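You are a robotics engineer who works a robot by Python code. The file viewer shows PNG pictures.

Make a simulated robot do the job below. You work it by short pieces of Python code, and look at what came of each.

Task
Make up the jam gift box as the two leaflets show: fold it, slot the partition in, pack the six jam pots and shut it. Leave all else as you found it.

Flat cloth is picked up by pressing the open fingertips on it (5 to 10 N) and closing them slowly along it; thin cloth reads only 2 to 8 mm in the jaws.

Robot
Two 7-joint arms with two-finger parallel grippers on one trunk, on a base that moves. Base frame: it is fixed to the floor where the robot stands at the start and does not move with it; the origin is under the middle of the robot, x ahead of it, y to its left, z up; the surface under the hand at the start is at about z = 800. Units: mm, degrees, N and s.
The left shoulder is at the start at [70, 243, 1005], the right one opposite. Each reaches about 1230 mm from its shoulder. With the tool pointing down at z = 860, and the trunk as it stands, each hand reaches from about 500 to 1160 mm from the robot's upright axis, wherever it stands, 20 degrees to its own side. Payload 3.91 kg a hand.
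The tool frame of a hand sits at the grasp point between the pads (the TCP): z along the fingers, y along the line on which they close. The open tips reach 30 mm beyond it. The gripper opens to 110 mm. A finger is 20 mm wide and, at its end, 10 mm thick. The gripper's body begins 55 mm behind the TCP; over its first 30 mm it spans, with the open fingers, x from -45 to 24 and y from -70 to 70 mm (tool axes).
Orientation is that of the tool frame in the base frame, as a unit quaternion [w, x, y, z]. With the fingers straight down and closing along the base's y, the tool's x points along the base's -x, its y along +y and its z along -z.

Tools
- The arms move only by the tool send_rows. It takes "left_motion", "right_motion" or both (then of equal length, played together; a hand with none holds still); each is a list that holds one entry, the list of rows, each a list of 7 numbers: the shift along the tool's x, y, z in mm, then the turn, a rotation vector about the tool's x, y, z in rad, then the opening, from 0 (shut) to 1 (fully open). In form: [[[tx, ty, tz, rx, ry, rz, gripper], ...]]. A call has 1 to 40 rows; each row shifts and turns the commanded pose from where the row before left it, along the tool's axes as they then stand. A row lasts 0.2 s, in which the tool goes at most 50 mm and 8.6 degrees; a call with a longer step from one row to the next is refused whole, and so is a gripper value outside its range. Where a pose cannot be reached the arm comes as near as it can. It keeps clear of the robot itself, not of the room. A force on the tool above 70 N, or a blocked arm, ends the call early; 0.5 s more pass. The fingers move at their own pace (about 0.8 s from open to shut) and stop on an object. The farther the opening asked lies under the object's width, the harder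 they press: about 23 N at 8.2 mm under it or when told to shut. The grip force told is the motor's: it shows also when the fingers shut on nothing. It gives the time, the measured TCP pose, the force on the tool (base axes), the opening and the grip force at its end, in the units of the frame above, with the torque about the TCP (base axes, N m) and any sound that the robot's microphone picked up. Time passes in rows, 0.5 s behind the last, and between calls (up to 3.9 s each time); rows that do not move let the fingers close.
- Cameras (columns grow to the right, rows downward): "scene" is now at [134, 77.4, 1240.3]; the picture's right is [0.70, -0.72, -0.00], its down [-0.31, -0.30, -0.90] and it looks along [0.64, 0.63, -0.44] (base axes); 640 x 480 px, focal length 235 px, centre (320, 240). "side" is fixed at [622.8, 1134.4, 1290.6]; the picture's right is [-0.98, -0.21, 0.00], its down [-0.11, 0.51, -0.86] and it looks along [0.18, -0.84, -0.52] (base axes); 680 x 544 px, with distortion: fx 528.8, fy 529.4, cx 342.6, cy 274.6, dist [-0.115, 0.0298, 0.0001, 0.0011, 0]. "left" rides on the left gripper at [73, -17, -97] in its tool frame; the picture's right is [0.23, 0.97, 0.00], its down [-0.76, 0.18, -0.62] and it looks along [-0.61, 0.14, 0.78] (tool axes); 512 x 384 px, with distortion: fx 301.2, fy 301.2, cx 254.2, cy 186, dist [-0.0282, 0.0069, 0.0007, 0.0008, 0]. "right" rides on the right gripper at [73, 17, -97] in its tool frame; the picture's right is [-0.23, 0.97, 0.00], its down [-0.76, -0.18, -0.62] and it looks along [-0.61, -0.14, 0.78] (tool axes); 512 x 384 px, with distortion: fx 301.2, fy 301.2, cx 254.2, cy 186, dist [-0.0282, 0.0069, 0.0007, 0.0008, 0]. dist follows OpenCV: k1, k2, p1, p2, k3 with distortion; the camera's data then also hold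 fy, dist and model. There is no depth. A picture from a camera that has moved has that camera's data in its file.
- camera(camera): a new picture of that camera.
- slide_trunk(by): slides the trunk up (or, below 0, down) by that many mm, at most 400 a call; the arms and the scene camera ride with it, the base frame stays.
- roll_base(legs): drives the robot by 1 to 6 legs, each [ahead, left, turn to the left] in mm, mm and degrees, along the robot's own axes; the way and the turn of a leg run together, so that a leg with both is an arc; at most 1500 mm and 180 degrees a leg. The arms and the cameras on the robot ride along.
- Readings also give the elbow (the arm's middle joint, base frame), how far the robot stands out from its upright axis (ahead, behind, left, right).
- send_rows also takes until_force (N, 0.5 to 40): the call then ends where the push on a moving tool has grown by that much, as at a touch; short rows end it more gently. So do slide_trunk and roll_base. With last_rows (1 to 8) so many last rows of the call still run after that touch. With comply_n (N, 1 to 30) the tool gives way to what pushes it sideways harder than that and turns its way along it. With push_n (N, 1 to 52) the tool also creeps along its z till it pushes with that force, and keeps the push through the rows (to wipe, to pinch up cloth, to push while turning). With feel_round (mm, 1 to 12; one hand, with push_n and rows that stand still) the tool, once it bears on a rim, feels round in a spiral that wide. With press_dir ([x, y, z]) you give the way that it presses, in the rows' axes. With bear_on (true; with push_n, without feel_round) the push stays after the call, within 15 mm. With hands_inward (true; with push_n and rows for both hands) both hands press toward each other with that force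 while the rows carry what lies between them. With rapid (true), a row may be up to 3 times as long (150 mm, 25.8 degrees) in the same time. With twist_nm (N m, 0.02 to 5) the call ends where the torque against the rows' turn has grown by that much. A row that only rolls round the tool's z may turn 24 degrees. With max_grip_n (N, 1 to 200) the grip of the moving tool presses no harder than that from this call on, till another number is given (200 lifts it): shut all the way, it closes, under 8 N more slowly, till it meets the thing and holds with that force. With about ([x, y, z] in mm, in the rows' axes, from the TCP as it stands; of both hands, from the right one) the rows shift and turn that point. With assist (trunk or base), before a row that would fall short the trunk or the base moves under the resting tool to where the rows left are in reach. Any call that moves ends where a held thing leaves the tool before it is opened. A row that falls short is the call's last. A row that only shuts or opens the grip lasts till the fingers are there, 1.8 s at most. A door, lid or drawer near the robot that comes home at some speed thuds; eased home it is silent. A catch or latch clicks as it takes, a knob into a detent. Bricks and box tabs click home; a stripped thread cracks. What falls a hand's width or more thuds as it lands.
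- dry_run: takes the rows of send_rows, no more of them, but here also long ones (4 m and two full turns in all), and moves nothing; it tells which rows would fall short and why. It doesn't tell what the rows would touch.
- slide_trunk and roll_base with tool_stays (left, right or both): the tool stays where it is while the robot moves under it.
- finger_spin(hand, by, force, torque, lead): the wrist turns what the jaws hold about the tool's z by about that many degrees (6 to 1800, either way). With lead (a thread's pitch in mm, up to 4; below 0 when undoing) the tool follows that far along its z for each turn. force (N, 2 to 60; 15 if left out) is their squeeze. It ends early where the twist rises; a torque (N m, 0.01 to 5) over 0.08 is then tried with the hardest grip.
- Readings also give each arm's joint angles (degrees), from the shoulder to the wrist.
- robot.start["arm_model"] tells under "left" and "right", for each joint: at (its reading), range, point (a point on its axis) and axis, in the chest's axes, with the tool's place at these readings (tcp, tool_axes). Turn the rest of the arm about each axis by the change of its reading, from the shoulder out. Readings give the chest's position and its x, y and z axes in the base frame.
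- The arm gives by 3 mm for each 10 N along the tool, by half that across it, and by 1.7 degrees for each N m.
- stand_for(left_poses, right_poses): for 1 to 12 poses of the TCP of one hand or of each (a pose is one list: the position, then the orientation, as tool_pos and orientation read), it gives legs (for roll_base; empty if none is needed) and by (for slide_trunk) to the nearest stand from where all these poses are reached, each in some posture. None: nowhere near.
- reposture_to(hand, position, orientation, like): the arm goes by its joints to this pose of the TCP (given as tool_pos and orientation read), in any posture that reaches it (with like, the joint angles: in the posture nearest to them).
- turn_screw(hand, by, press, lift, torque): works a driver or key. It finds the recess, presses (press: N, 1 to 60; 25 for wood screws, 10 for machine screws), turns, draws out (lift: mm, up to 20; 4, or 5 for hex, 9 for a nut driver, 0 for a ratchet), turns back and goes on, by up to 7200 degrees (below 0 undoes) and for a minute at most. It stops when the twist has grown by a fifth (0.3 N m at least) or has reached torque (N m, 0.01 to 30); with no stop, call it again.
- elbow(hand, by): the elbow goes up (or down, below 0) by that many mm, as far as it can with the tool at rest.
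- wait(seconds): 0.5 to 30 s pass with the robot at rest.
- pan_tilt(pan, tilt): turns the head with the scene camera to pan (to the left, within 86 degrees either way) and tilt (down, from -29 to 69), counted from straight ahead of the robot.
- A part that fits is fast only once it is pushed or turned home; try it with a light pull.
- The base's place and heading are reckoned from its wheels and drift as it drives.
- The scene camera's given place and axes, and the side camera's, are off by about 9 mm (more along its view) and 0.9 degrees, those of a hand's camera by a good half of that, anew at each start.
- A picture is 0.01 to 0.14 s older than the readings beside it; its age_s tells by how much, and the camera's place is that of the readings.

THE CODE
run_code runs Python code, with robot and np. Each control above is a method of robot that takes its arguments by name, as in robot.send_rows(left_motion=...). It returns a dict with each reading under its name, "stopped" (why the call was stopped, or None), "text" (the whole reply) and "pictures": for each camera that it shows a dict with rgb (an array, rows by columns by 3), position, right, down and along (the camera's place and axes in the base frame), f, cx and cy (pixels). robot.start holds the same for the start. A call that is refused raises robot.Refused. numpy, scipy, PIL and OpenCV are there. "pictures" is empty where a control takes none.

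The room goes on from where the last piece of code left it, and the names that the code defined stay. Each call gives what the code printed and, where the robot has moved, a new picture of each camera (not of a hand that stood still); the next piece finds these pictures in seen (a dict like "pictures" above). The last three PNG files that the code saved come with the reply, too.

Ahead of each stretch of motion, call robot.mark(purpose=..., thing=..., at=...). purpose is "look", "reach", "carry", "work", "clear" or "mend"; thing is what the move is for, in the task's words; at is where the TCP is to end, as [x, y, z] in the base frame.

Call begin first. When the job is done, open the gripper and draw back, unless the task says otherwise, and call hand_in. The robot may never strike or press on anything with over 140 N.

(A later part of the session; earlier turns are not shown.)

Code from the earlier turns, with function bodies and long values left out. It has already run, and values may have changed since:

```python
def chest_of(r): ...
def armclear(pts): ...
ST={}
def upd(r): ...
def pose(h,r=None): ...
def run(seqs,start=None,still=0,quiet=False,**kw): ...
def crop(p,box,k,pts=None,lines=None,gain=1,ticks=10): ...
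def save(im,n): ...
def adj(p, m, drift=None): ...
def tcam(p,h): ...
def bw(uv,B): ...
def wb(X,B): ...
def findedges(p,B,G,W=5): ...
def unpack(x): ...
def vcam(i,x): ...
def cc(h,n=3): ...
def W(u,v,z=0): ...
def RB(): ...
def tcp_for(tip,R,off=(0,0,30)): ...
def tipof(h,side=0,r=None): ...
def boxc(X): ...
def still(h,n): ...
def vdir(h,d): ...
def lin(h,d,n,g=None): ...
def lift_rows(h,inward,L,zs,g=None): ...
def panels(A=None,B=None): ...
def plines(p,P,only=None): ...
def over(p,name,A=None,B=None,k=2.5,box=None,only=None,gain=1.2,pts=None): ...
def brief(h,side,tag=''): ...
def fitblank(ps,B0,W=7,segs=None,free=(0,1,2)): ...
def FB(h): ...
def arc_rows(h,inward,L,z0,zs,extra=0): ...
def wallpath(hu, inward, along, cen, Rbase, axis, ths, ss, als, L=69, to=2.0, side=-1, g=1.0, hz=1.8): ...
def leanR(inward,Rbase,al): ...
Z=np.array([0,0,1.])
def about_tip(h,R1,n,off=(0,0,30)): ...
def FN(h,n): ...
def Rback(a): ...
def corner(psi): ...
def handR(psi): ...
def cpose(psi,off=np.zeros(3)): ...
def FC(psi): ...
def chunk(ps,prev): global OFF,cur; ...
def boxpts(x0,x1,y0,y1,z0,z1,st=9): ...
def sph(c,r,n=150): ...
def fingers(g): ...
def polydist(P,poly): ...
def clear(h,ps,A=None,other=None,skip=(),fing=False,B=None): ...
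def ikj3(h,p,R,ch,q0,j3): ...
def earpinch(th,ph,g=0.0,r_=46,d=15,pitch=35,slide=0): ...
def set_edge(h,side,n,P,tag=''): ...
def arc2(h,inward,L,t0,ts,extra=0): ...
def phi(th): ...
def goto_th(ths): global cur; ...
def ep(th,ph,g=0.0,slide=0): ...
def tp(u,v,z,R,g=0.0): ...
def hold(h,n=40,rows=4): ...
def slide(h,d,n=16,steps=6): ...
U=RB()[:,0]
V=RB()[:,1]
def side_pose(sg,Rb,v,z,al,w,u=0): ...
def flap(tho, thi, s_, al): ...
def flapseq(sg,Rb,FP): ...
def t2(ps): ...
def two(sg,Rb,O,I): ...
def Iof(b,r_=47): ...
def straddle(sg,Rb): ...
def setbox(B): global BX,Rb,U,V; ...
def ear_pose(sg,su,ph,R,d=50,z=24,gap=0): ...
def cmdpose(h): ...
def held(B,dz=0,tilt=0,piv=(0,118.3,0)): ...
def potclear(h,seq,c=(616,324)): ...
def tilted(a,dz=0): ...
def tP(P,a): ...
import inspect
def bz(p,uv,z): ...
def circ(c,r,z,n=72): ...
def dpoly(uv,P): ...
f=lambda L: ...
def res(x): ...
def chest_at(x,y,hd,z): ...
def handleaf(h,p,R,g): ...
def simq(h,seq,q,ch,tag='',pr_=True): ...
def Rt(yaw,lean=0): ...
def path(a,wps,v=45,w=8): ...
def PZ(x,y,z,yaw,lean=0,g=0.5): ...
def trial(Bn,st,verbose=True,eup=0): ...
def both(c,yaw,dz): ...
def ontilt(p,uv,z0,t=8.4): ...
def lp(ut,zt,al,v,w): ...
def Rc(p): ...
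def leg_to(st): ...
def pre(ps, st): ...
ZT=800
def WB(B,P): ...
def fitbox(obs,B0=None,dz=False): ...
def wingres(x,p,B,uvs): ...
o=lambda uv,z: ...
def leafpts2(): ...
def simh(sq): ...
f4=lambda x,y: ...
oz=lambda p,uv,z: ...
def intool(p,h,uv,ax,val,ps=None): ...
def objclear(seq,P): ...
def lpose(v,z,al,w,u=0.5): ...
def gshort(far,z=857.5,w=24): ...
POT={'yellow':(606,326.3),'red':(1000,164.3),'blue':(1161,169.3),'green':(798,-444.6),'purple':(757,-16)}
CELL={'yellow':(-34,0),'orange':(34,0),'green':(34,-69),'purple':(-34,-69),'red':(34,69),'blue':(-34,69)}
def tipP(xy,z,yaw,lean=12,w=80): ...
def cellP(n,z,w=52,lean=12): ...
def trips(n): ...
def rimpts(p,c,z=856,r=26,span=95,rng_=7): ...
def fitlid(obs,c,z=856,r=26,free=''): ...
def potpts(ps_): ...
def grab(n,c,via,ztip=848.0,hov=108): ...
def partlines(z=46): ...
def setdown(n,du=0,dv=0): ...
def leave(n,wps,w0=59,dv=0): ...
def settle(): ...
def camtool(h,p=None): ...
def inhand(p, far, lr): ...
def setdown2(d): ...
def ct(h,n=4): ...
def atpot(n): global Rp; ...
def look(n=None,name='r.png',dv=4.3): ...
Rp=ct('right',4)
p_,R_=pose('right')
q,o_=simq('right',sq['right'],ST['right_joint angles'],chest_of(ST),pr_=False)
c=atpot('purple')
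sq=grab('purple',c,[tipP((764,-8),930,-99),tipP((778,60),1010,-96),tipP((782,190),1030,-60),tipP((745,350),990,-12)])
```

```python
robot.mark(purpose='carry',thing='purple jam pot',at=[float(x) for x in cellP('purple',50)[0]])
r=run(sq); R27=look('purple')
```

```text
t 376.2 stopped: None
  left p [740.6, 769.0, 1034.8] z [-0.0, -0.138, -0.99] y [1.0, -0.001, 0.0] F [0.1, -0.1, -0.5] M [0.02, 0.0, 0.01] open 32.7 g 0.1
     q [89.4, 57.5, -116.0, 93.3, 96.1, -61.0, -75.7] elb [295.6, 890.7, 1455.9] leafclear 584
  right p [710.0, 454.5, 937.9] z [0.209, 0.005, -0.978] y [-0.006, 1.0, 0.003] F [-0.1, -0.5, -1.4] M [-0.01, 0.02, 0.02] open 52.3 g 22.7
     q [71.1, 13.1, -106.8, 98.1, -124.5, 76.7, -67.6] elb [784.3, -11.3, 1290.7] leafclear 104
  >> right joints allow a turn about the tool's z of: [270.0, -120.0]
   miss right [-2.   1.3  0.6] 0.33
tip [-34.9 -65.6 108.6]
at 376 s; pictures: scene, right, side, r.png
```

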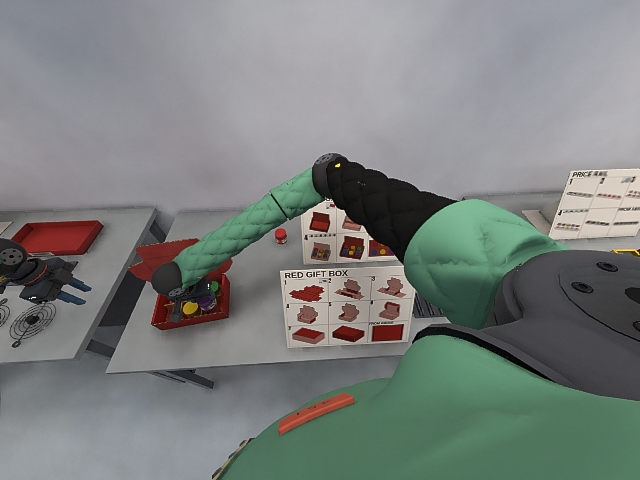

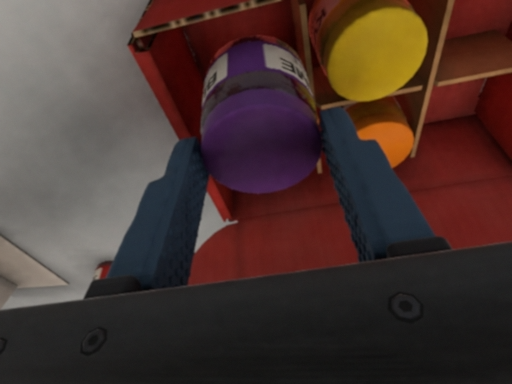

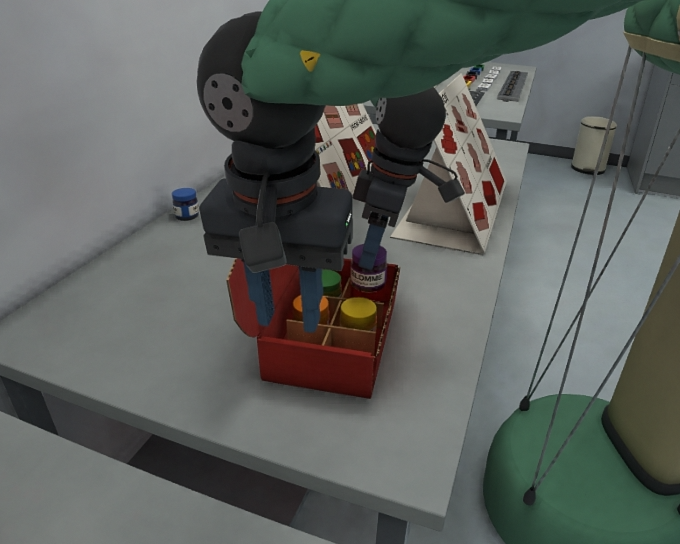

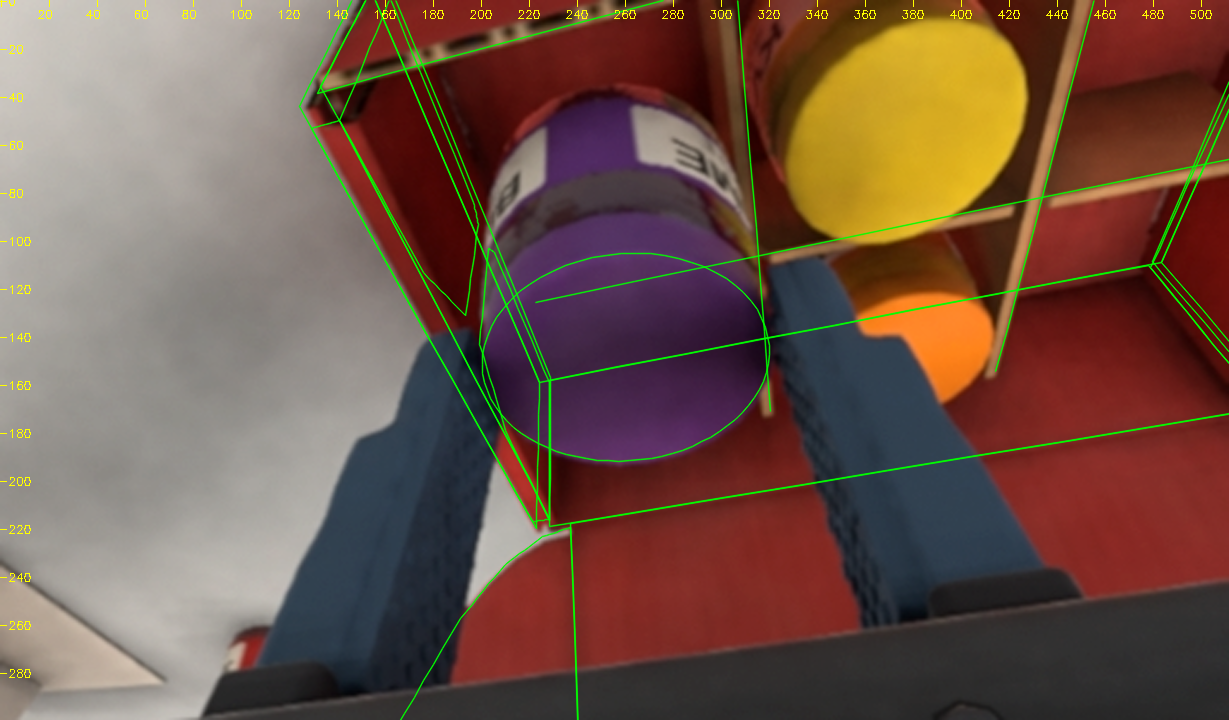

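```python
setdown2((2.2,-1.2))
R28=look()
sq=leave('purple',[tipP((760,350),965,-8),tipP((900,235),965,-28),tipP((992,170),905,-45,12,80),tipP(POT['red'],848.5,-45,12,80)],w0=58)
q,o_=simq('right',sq['right'],ST['right_joint angles'],chest_of(ST),pr_=False)
print([round(armclear(p)) for p in o_]); print([round(handleaf('right',*x)) for x in sq['right']]); print([clear('right',x)[:36] for x in sq['right'][8:14]])
```

```text
None [1.1, -0.1, -1.1]
down: tip [-32.6 -70.4  51.7] F [-0.3, 0.1, -0.9] stopped in row 4 (right hand): None
tip [-32.6 -70.4  51.7]
 right            n=18 q [68, 34, -102, 80, -117, 69, -60] elb [781, -207, 1294] arm 39 hand 40 lim 35 err 0.0
['body outR 80 | fing topR 1 | table 153/72.7 | hand 237', 'body tuck 94 | fing topR 54 | table 207/126.6 | hand 238', 'body tuck 68 | fing wingR 65 | table 242/161.5 | hand 302', 'body wingR 56 | fing wingR 6 | table 243/162.9 | hand 363']
[64, 65, 72, 79, 94, 113, 120, 122, 120, 126, 140, 161, 156, 120, 82, 56, 44, 39]
[204, 204, 204, 203, 202, 194, 162, 127, 103, 100, 116, 131, 97, 69, 49, 40, 40, 41]
['body tuck 48 | fing wingR 33 | table', 'body wingR 56 | fing wingR 6 | table', 'body wingR 53 | fing wingR 32 | tabl', 'body wingR 77 | fing wingR 79 | tabl', 'body wingR 90 | fing wingR 127 | tab', 'body wingR 99 | fing wingR 169 | tab']
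at 379 s; pictures: scene, right, side, r.png
```

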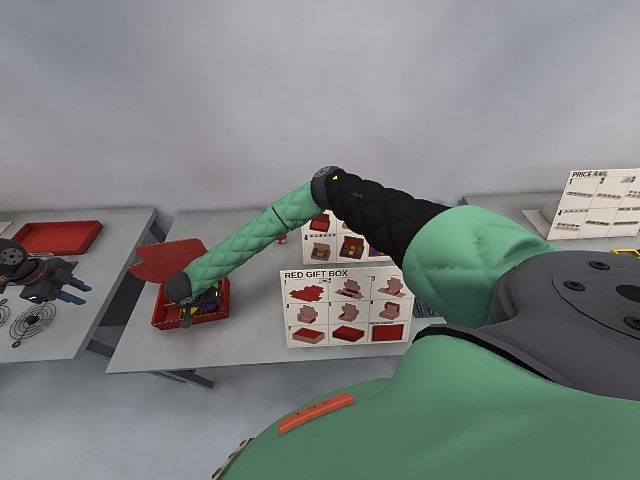

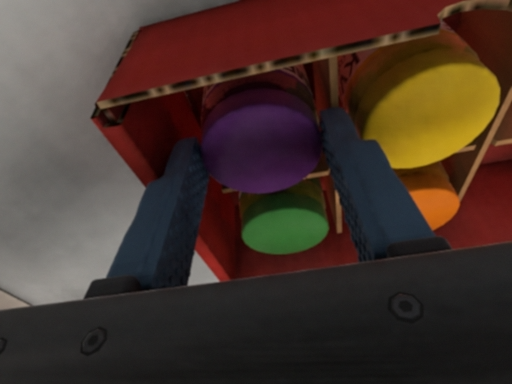

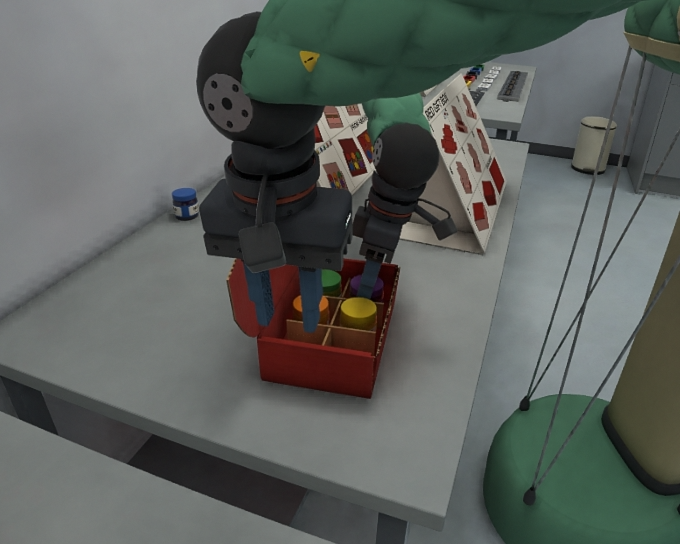

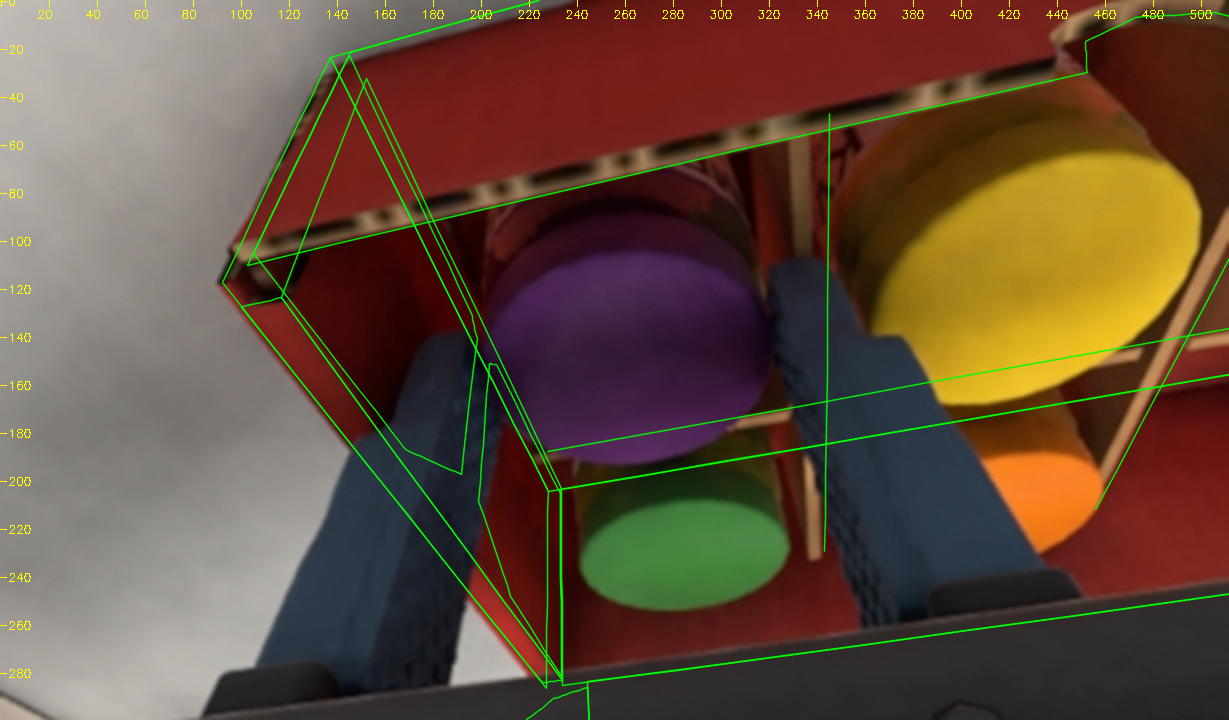

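```python
sq=leave('purple',[tipP((745,345),965,-8),tipP((810,255),965,-20),tipP((920,205),955,-33),tipP((992,170),905,-45,12,80),tipP(POT['red'],848.5,-45,12,80)],w0=57.5,dv=1.2)
print([clear('right',x)[:32] for x in sq['right'][8:14]],min(handleaf('right',*x) for x in sq['right']))
robot.mark(purpose='reach',thing='red jam pot',at=[float(x) for x in sq['right'][-1][0]])
assert min(handleaf('right',*x) for x in sq['right'])>25
r=run(sq); c=atpot('red')
CELL['red']=(35,70.5)
sq=grab('red',c,[tipP((985,174),925,-44),tipP((915,205),975,-33),tipP((805,255),990,-18),tipP((745,370),990,-4),tipP((765,520),975,0)])
```

```text
right            n=19 q [68, 34, -102, 80, -117, 69, -60] elb [781, -207, 1295] arm 39 hand 40 lim 34 err 0.0
['body outR 80 | fing topR 1 | table 152/72.2 | hand 236', 'body tuck 96 | fing topR 52 | table 205/124.4 | hand 236', 'body tuck 80 | fing wingR 80 | table 240/160.1 | hand 299', 'body wingR 71 | fing wingR 38 | table 243/162.9 | hand 370']
['body tuck 72 | fing wingR 60 | t', 'body wingR 71 | fing wingR 38 | ', 'body wingR 69 | fing wingR 45 | ', 'body wingR 66 | fing wingR 62 | ', 'body wingR 86 | fing wingR 95 | ', 'body wingR 93 | fing wingR 135 |'] 39.692953420246276
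t 383.2 stopped: None
  left p [740.8, 768.5, 1035.0] z [-0.0, -0.135, -0.991] y [1.0, -0.001, 0.0] F [0.4, -0.8, 0.2] M [0.03, 0.02, 0.0] open 32.7 g 0.1
     q [89.4, 57.6, -115.9, 93.2, 96.2, -61.0, -76.0] elb [296.2, 890.8, 1458.3] leafclear 582
  right p [997.1, 170.6, 879.1] z [0.15, -0.148, -0.978] y [0.705, 0.709, 0.001] F [0.8, -0.9, -0.1] M [0.0, 0.02, 0.0] open 80.5 g 0.0
     q [68.7, 34.6, -102.0, 81.6, -117.5, 69.5, -59.8] elb [774.2, -213.4, 1300.9] leafclear 42
  >> right joints allow a turn about the tool's z of: [260.0, -110.0]
   miss right [1.5 1.9 1.3] 0.24
lid [1011.3  168.1] z 856 r 25 n 31 rms 0.17
tip [1001.6  166.2  849.8]
 right            n=24 q [71, -1, -104, 72, -118, 74, -81] elb [753, 118, 1286] arm 35 hand 45 lim 22 err 0.0
 pot-leaf 78 pot-box 11 ['body tuck 47 | fing lid 53 | table 250/169.8 | hand 132', 'body tuck 28 | fing lid 34 | table 217/137.1 | hand 92', 'body lid 26 | fing lid 32 | table 186/105.9 | hand 92']
at 383 s; pictures: scene, right, side, r.png
```

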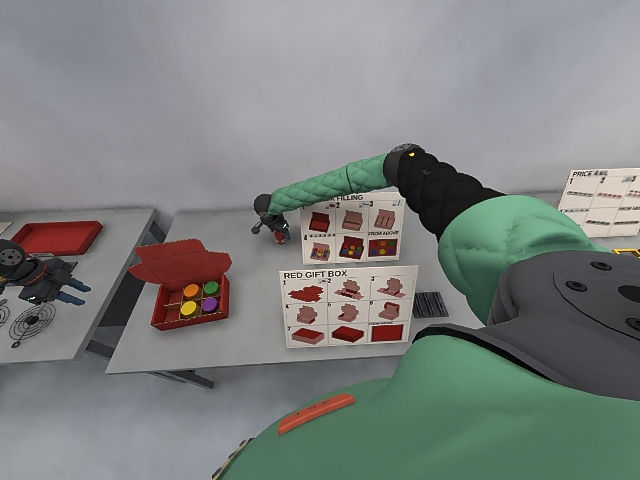

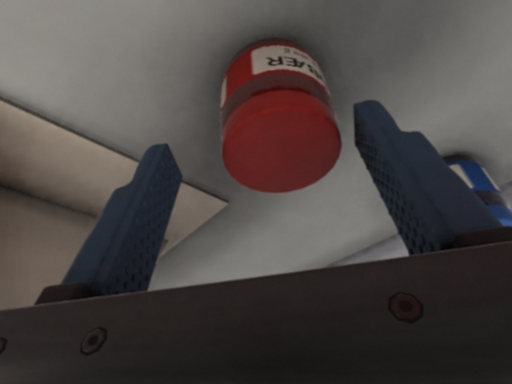

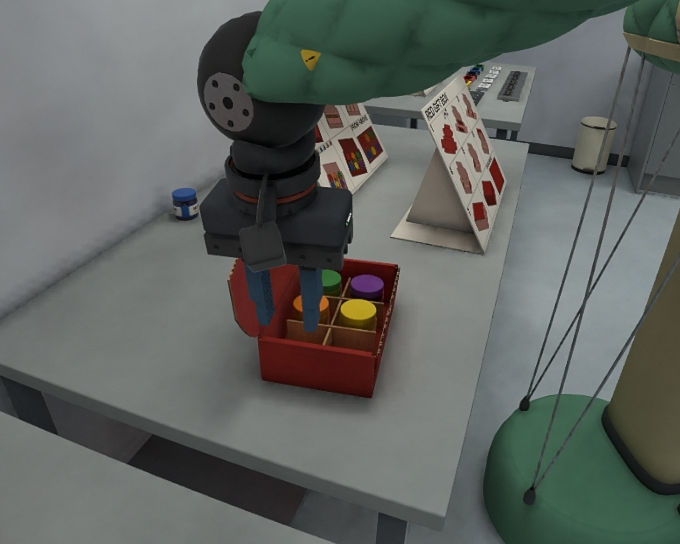

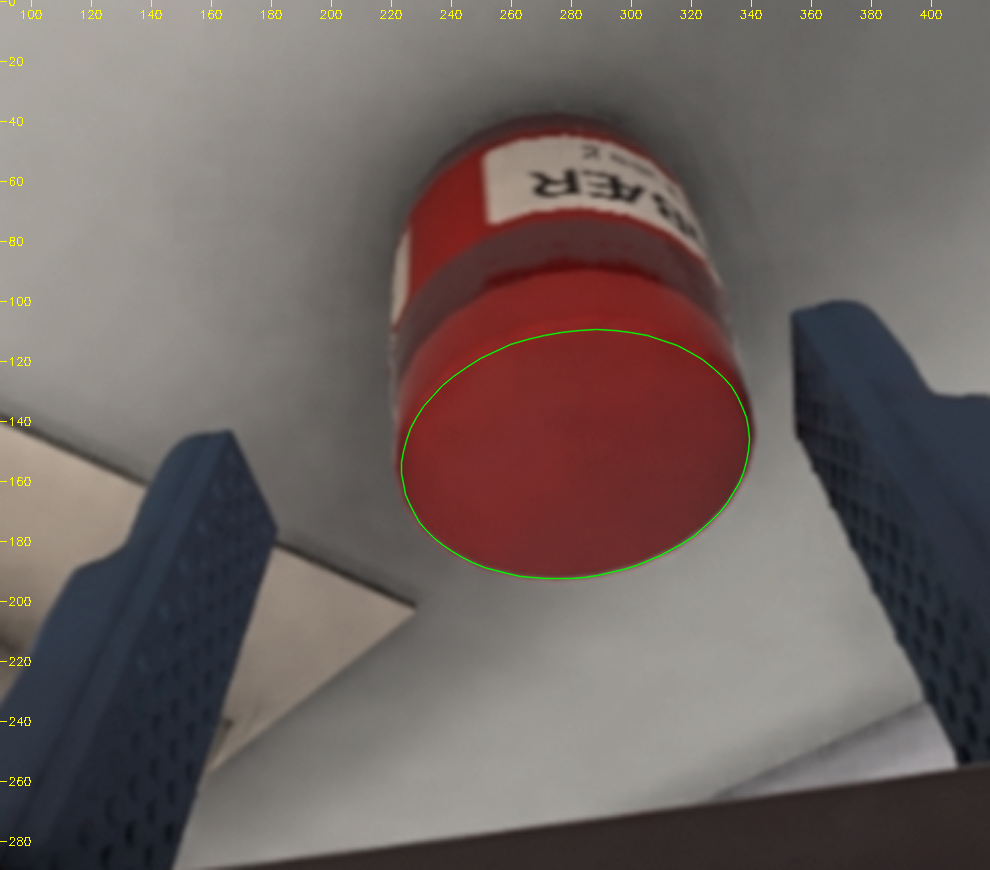

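```python
a,b,_=sq['right'][0]; sq['right'][0]=(a,b,.66); sq['right'][1]=(a,b,.42); sq['right'].insert(2,(a,b,.1))
robot.mark(purpose='carry',thing='red jam pot',at=[float(x) for x in cellP('red',50)[0]])
r=run(sq); R29=look('red',dv=2)
```

```text
t 389.5 stopped: None
  left p [740.9, 768.7, 1034.8] z [-0.0, -0.135, -0.991] y [1.0, -0.001, 0.0] F [0.7, 0.3, 0.0] M [0.03, 0.0, 0.02] open 32.7 g 0.0
     q [89.7, 57.6, -116.0, 93.6, 96.0, -61.2, -75.5] elb [293.1, 891.9, 1456.1] leafclear 584
  right p [778.7, 592.1, 937.5] z [0.201, -0.004, -0.98] y [0.0, 1.0, -0.004] F [-0.5, -0.2, -1.2] M [0.01, 0.02, 0.02] open 52.2 g 22.5
     q [71.3, -0.2, -103.5, 73.9, -117.5, 74.1, -79.5] elb [753.6, 113.1, 1294.6] leafclear 154
  >> right joints allow a turn about the tool's z of: [280.0, -90.0]
   miss right [-1.   1.2  0.2] 0.48
tip [ 33.8  71.6 108.1]
at 390 s; pictures: scene, right, side, r.png
```

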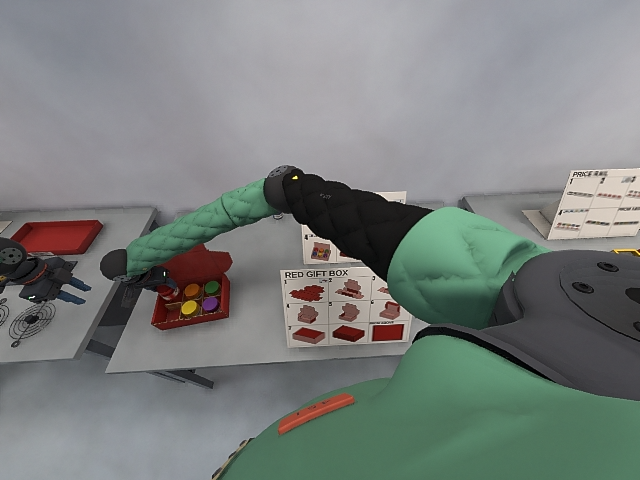

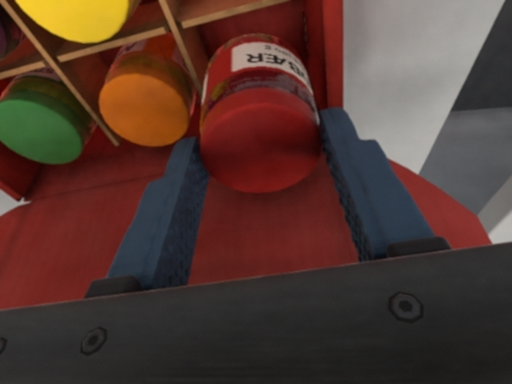

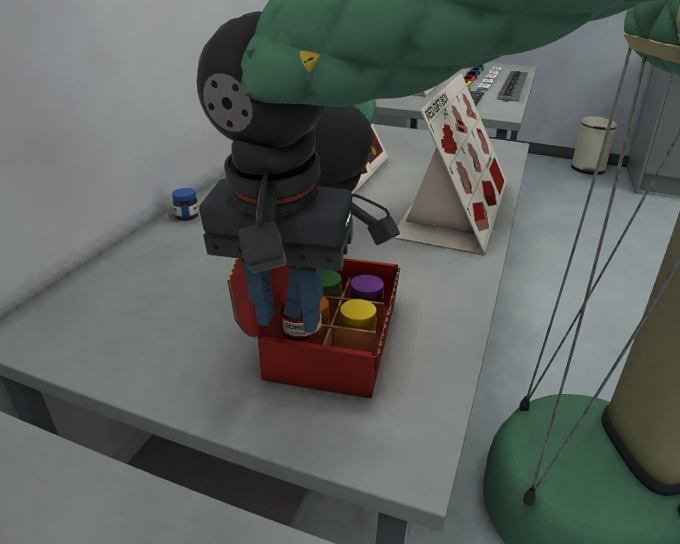

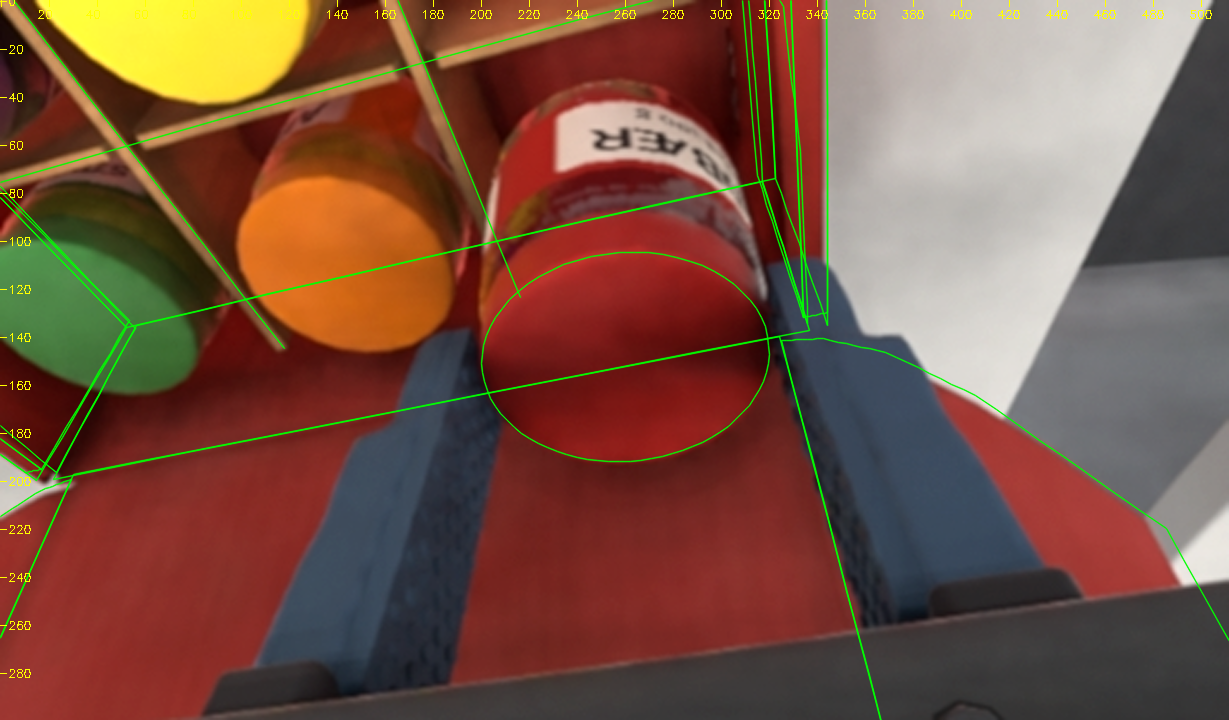

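```python
print('cross L',[bz(R29,uv,46) for uv in [(163,0),(197,85)]],'cross R',[bz(R29,uv,46) for uv in [(5,3),(117,145)]],'long',[bz(R29,uv,46) for uv in [(59,58),(183,25),(280,0)]])
print('left wall outer',[bz(R29,uv,72.5) for uv in [(343.3,2),(343,105)]],'inner',[bz(R29,uv,72.5) for uv in [(324,2),(328,105)]],'floor',[bz(R29,uv,3) for uv in [(304,20),(306,50)]],'right back corner',bz(R29,(17,199),72))
print('orange',bz(R29,(143.5,109),59),'green',bz(R29,(40,132),59))
```

```text
cross L [array([-11.8,  37.4,  46. ]), array([35.3, 36.5, 46. ])] cross R [array([-29.4, -35.8,  46. ]), array([ 65.5, -35.3,  46. ])] long [array([  0.5, -30.1,  46. ]), array([ 1.4, 42. , 46. ]), array([ 1.8, 92. , 46. ])]
left wall outer [array([ -0.6, 116.2,  72.5]), array([ 51.2, 115.7,  72.5])] inner [array([ -2.5, 108.4,  72.5]), array([ 49.2, 107.8,  72.5])] floor [array([ 32.1, 106.8,   3. ]), array([ 52.4, 106.1,   3. ])] right back corner [  73.3 -113.3   72. ]
orange [34.9  4.8 59. ] green [ 33.7 -65.   59. ]
at 390 s; pictures: none, as the robot has not moved
```

```python
def setdown3(d):
    p_,R_=pose('right'); t=p_+30*R_[:,2]; dz=t[2]-(ZT+46)
    rows=lin('right',U*d[0]+V*d[1]-Z*4,1,0)+lin('right',[0,0,-(dz-4)],12,0)
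    r=upd(robot.send_rows(right_motion=[rows],until_force=3)); p_,R_=pose('right')
    print('down: tip',boxc(p_+30*R_[:,2]),'F',r['right_ft_force'],(r['stopped'] or '')[:30],r.get('heard'))
setdown3((1.7,-3.9)); R30=look(dv=0.7)
POT['blue']=(1169,173)
sq=leave('red',[tipP((760,500),965,0),tipP((748,360),965,-5),tipP((815,255),965,-18),tipP((980,215),960,-33),tipP((1150,183),910,-45,12,86),tipP(POT['blue'],848.5,-45,12,86)],w0=57,dv=-0.8)
q,o_=simq('right',sq['right'],ST['right_joint angles'],chest_of(ST),pr_=False)
print([round(armclear(p)) for p in o_]); print([round(handleaf('right',*x)) for x in sq['right']]); print([clear('right',x)[:32] for x in sq['right'][7:17]])
```

```text
down: tip [35.1 65.9 50.9] F [-1.1, -1.0, 0.8] stopped in row 13 (right hand) None
tip [35.1 65.9 50.9]
 right            n=25 q [69, 22, -99, 46, -107, 65, -84] elb [793, -87, 1281] arm 29 hand 70 lim 21 err 0.0
['body lid 23 | fing inL 6 | table 152/71.8 | hand 97', 'body tuck 33 | fing lid 40 | table 206/125.3 | hand 107', 'body tuck 56 | fing lid 62 | table 243/162.9 | hand 169', 'body tuck 64 | fing lid 69 | table 243/162.9 | hand 255']
[116, 116, 123, 130, 143, 160, 168, 166, 153, 139, 124, 113, 108, 114, 136, 165, 152, 130, 113, 99, 88, 74, 53, 37, 29]
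[347, 347, 347, 347, 347, 339, 303, 260, 217, 173, 130, 91, 70, 78, 111, 115, 98, 90, 79, 82, 99, 116, 119, 119, 119]
['body tuck 56 | fing lid 62 | tab', 'body tuck 61 | fing lid 66 | tab', 'body tuck 64 | fing lid 69 | tab', 'body tuck 70 | fing lid 70 | tab', 'body tuck 71 | fing wingR 58 | t', 'body wingR 71 | fing wingR 38 | ', 'body wingR 68 | fing wingR 45 | ', 'body wingR 65 | fing wingR 60 | ', 'body wingR 88 | fing wingR 94 | ', 'body wingR 92 | fing wingR 135 |']
at 393 s; pictures: scene, right, side, r.png
```

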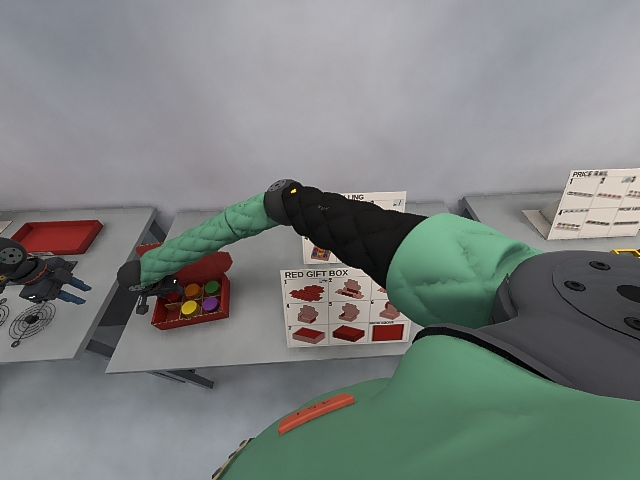

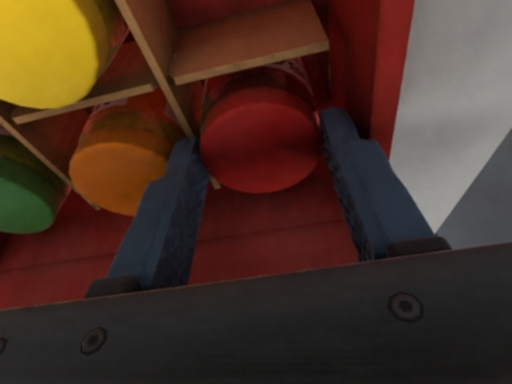

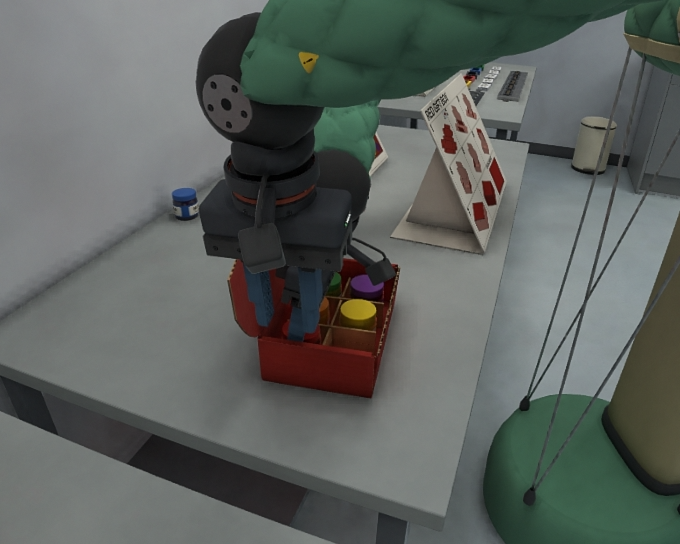

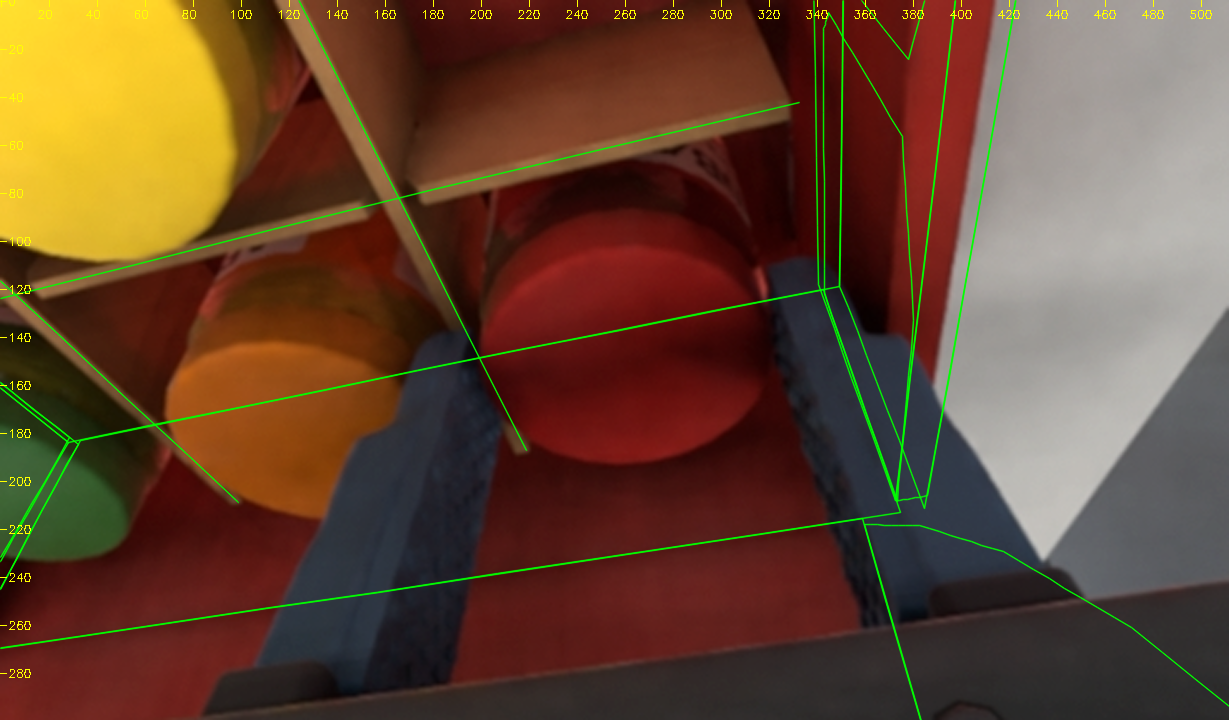

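```python
robot.mark(purpose='reach',thing='blue jam pot',at=[float(x) for x in sq['right'][-1][0]]); r=run(sq); c=atpot('blue'); print(c)
```

```text
t 398.8 stopped: None
  left p [740.8, 768.7, 1034.9] z [-0.0, -0.138, -0.99] y [1.0, -0.001, 0.0] F [0.4, 0.1, -0.2] M [-0.02, 0.01, -0.02] open 32.7 g 0.1
     q [89.6, 57.8, -115.9, 93.5, 96.1, -61.1, -75.8] elb [292.6, 893.0, 1456.2] leafclear 584
  right p [1165.6, 178.9, 880.0] z [0.155, -0.146, -0.977] y [0.708, 0.707, 0.006] F [-0.5, 0.3, -0.5] M [-0.01, 0.0, -0.03] open 86.3 g 0.2
     q [69.2, 23.0, -98.1, 49.3, -108.2, 65.4, -82.3] elb [789.1, -106.6, 1285.4] leafclear 32
  >> right joints allow a turn about the tool's z of: [260.0, -80.0]
   miss right [1.  1.5 2.2] 0.47
lid [1170.3  171.4] z 856 r 25 n 31 rms 0.1
tip [1170.2  174.5  850.7]
[1170.3  171.4]
at 399 s; pictures: scene, right, side, r.png
```

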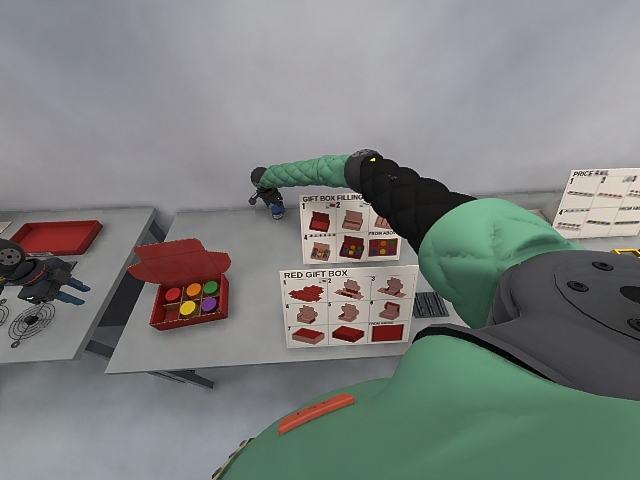

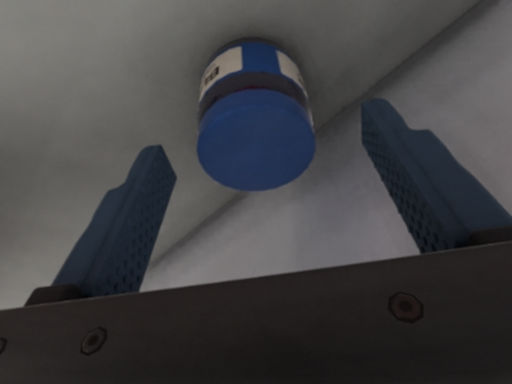

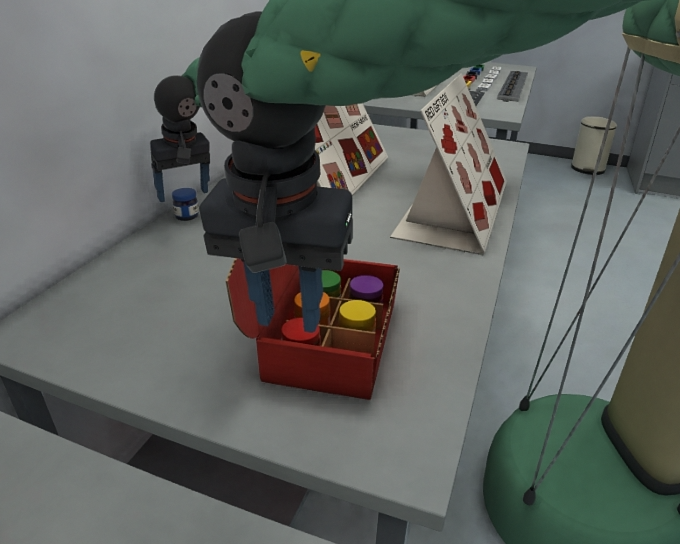

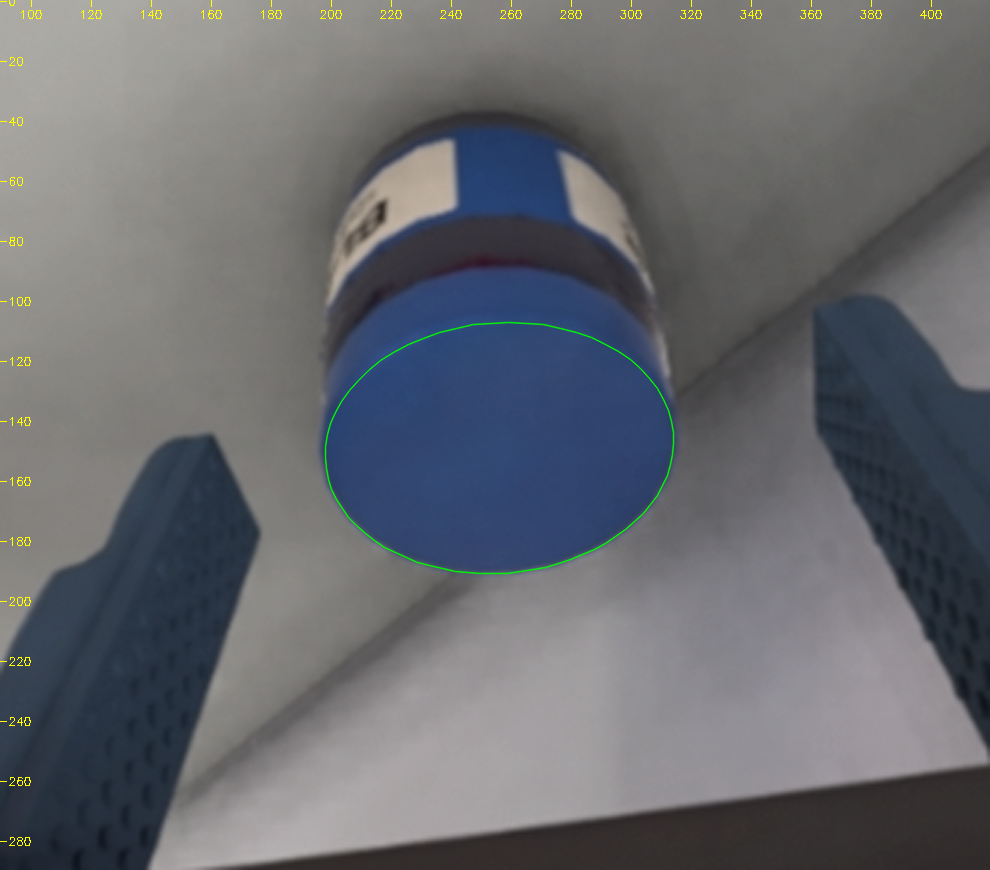

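```python
CELL['blue']=(-33,67.5)
sq=grab('blue',c,[tipP((1145,186),930,-44),tipP((975,218),975,-33),tipP((805,255),990,-18),tipP((735,370),990,-4),tipP((720,520),975,0)])
print(len(sq['right']))
```

```text
right            n=27 q [70, -1, -105, 79, -120, 76, -73] elb [752, 119, 1280] arm 27 hand 66 lim 22 err 0.0
 pot-leaf 111 pot-box 14 ['body tuck 97 | fing lid 103 | table 251/171.1 | hand 140', 'body tuck 96 | fing topL 73 | table 218/137.9 | hand 94', 'body lid 94 | fing topL 47 | table 186/105.9 | hand 99']
27
at 399 s; pictures: none, as the robot has not moved
```

```python
robot.mark(purpose='carry',thing='blue jam pot',at=[float(x) for x in sq['right'][-1][0]]); r=run(sq); Rp=look('blue',dv=0.7)
```

```text
t 404.9 stopped: None
  left p [740.6, 769.0, 1034.8] z [-0.0, -0.138, -0.99] y [1.0, -0.001, 0.0] F [0.4, 0.6, -0.7] M [0.03, 0.01, -0.01] open 32.7 g 0.0
     q [89.7, 57.6, -115.9, 93.6, 96.0, -61.3, -75.5] elb [295.8, 891.8, 1453.9] leafclear 584
  right p [711.5, 587.5, 939.0] z [0.203, 0.008, -0.979] y [-0.003, 1.0, 0.008] F [0.3, 1.2, -2.8] M [-0.01, 0.02, -0.03] open 52.2 g 22.4
     q [71.2, -0.2, -105.2, 81.5, -119.6, 75.8, -71.6] elb [752.8, 109.5, 1285.4] leafclear 145
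  >> right joints allow a turn about the tool's z of: [270.0, -100.0]
   miss right [-0.2 -0.2  1.7] 0.54
tip [-33.4  67.5 109.6]
at 405 s; pictures: scene, right, side, r.png
```

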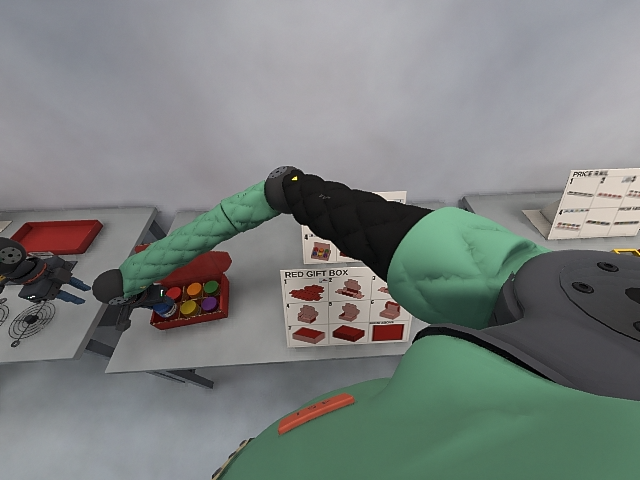

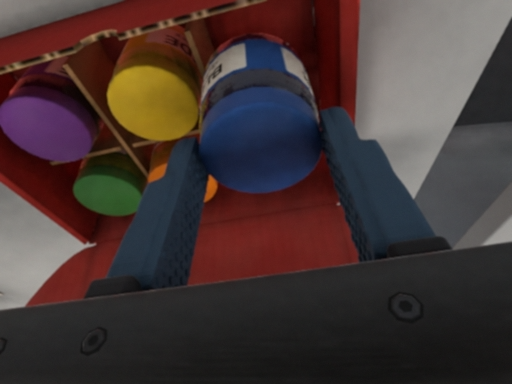

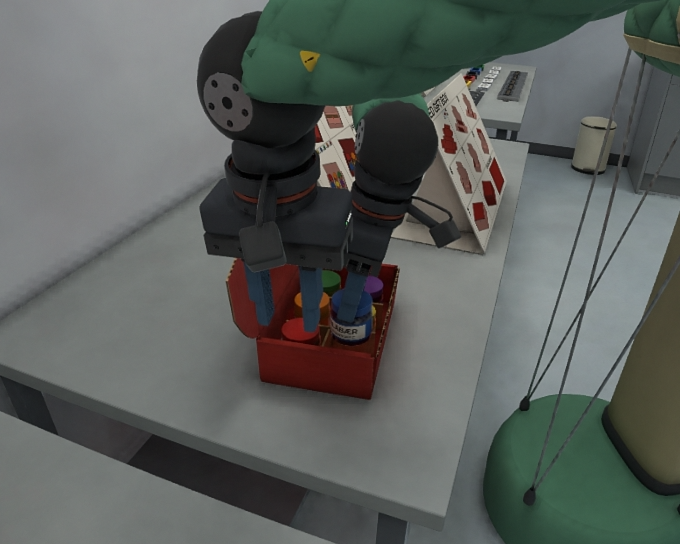

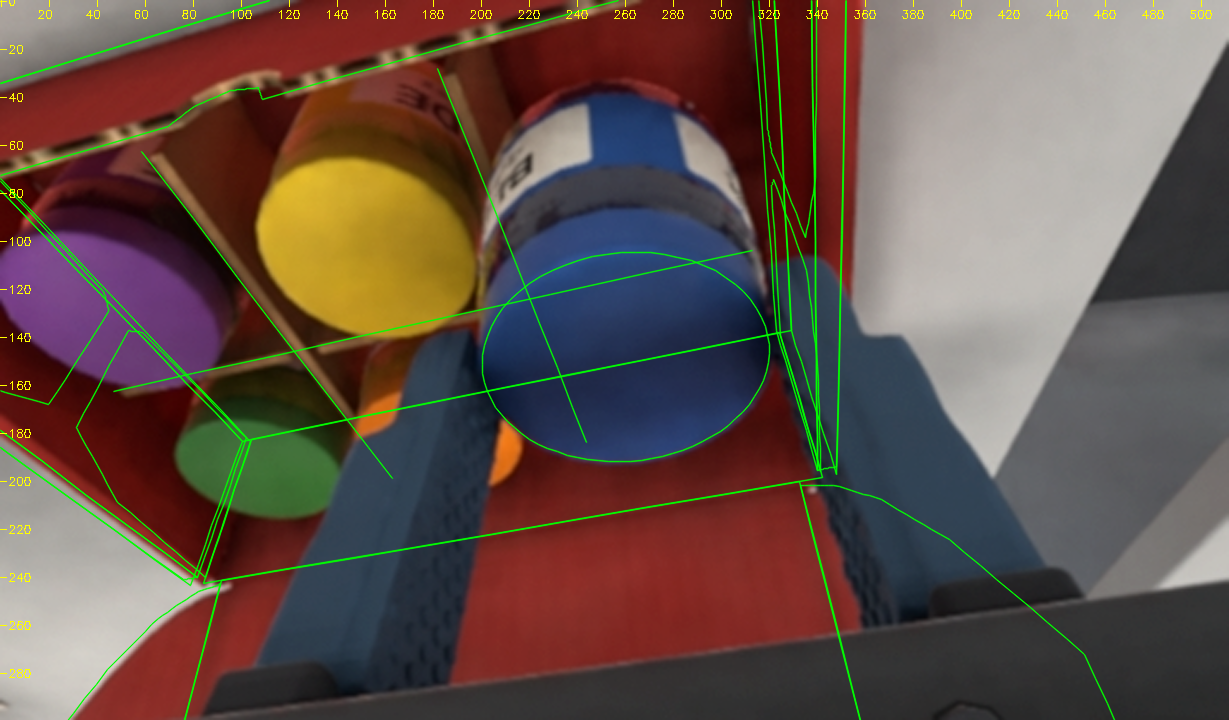

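```python
for nm,uv,z in [('cross end',(186.5,31.5),46),('cross mid',(200,65),46),('cross R end',(66,66),46),('long',(170,138),46),('front top',(200,13),71),('wall top out',(358.5,60),72.5),('wall top in',(340,60),72.5)]:
    print(nm,bz(Rp,uv,z))
save(crop(Rp,(160,0,400,160),5,gain=1.6,ticks=10),'r.png')
```

```text
cross end [-61.7  38.7  46. ]
cross mid [-42.5  39.   46. ]
cross R end [-61.1 -33.2  46. ]
long [ 3.1 -0.3 46. ]
front top [-76.7  53.5  71. ]
wall top out [-39.1 120.   72.5]
wall top in [-41.3 111.2  72.5]
at 405 s; pictures: r.png
```

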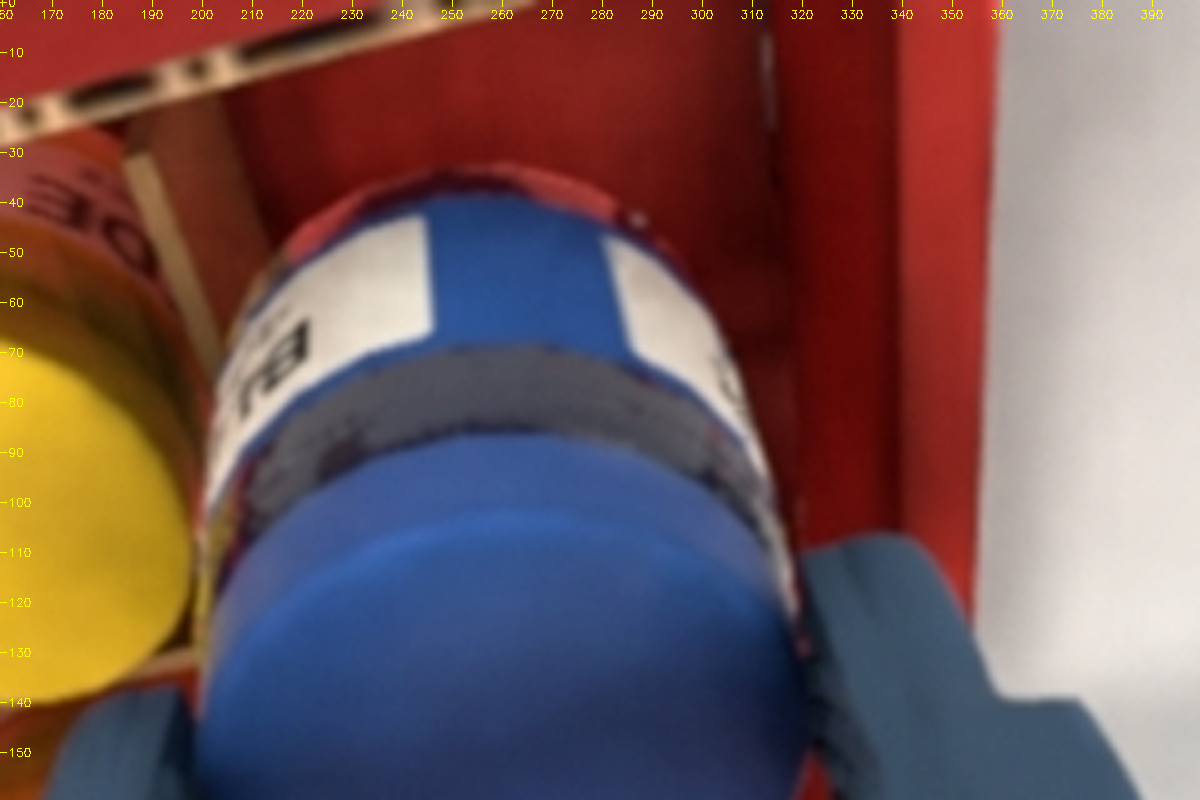

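```python
p_,R_=pose('right')
robot.mark(purpose='carry',thing='blue jam pot',at=[float(x) for x in p_+U*-2+V*2.8-Z*59]); setdown3((-2,2.8)); Rp=look('blue',dv=0.7)
```

```text
down: tip [-35.6  70.2  51.7] F [-1.4, 0.4, -0.2] stopped in row 13 (right hand) None
tip [-35.6  70.2  51.7]
at 408 s; pictures: scene, right, side, r.png
```

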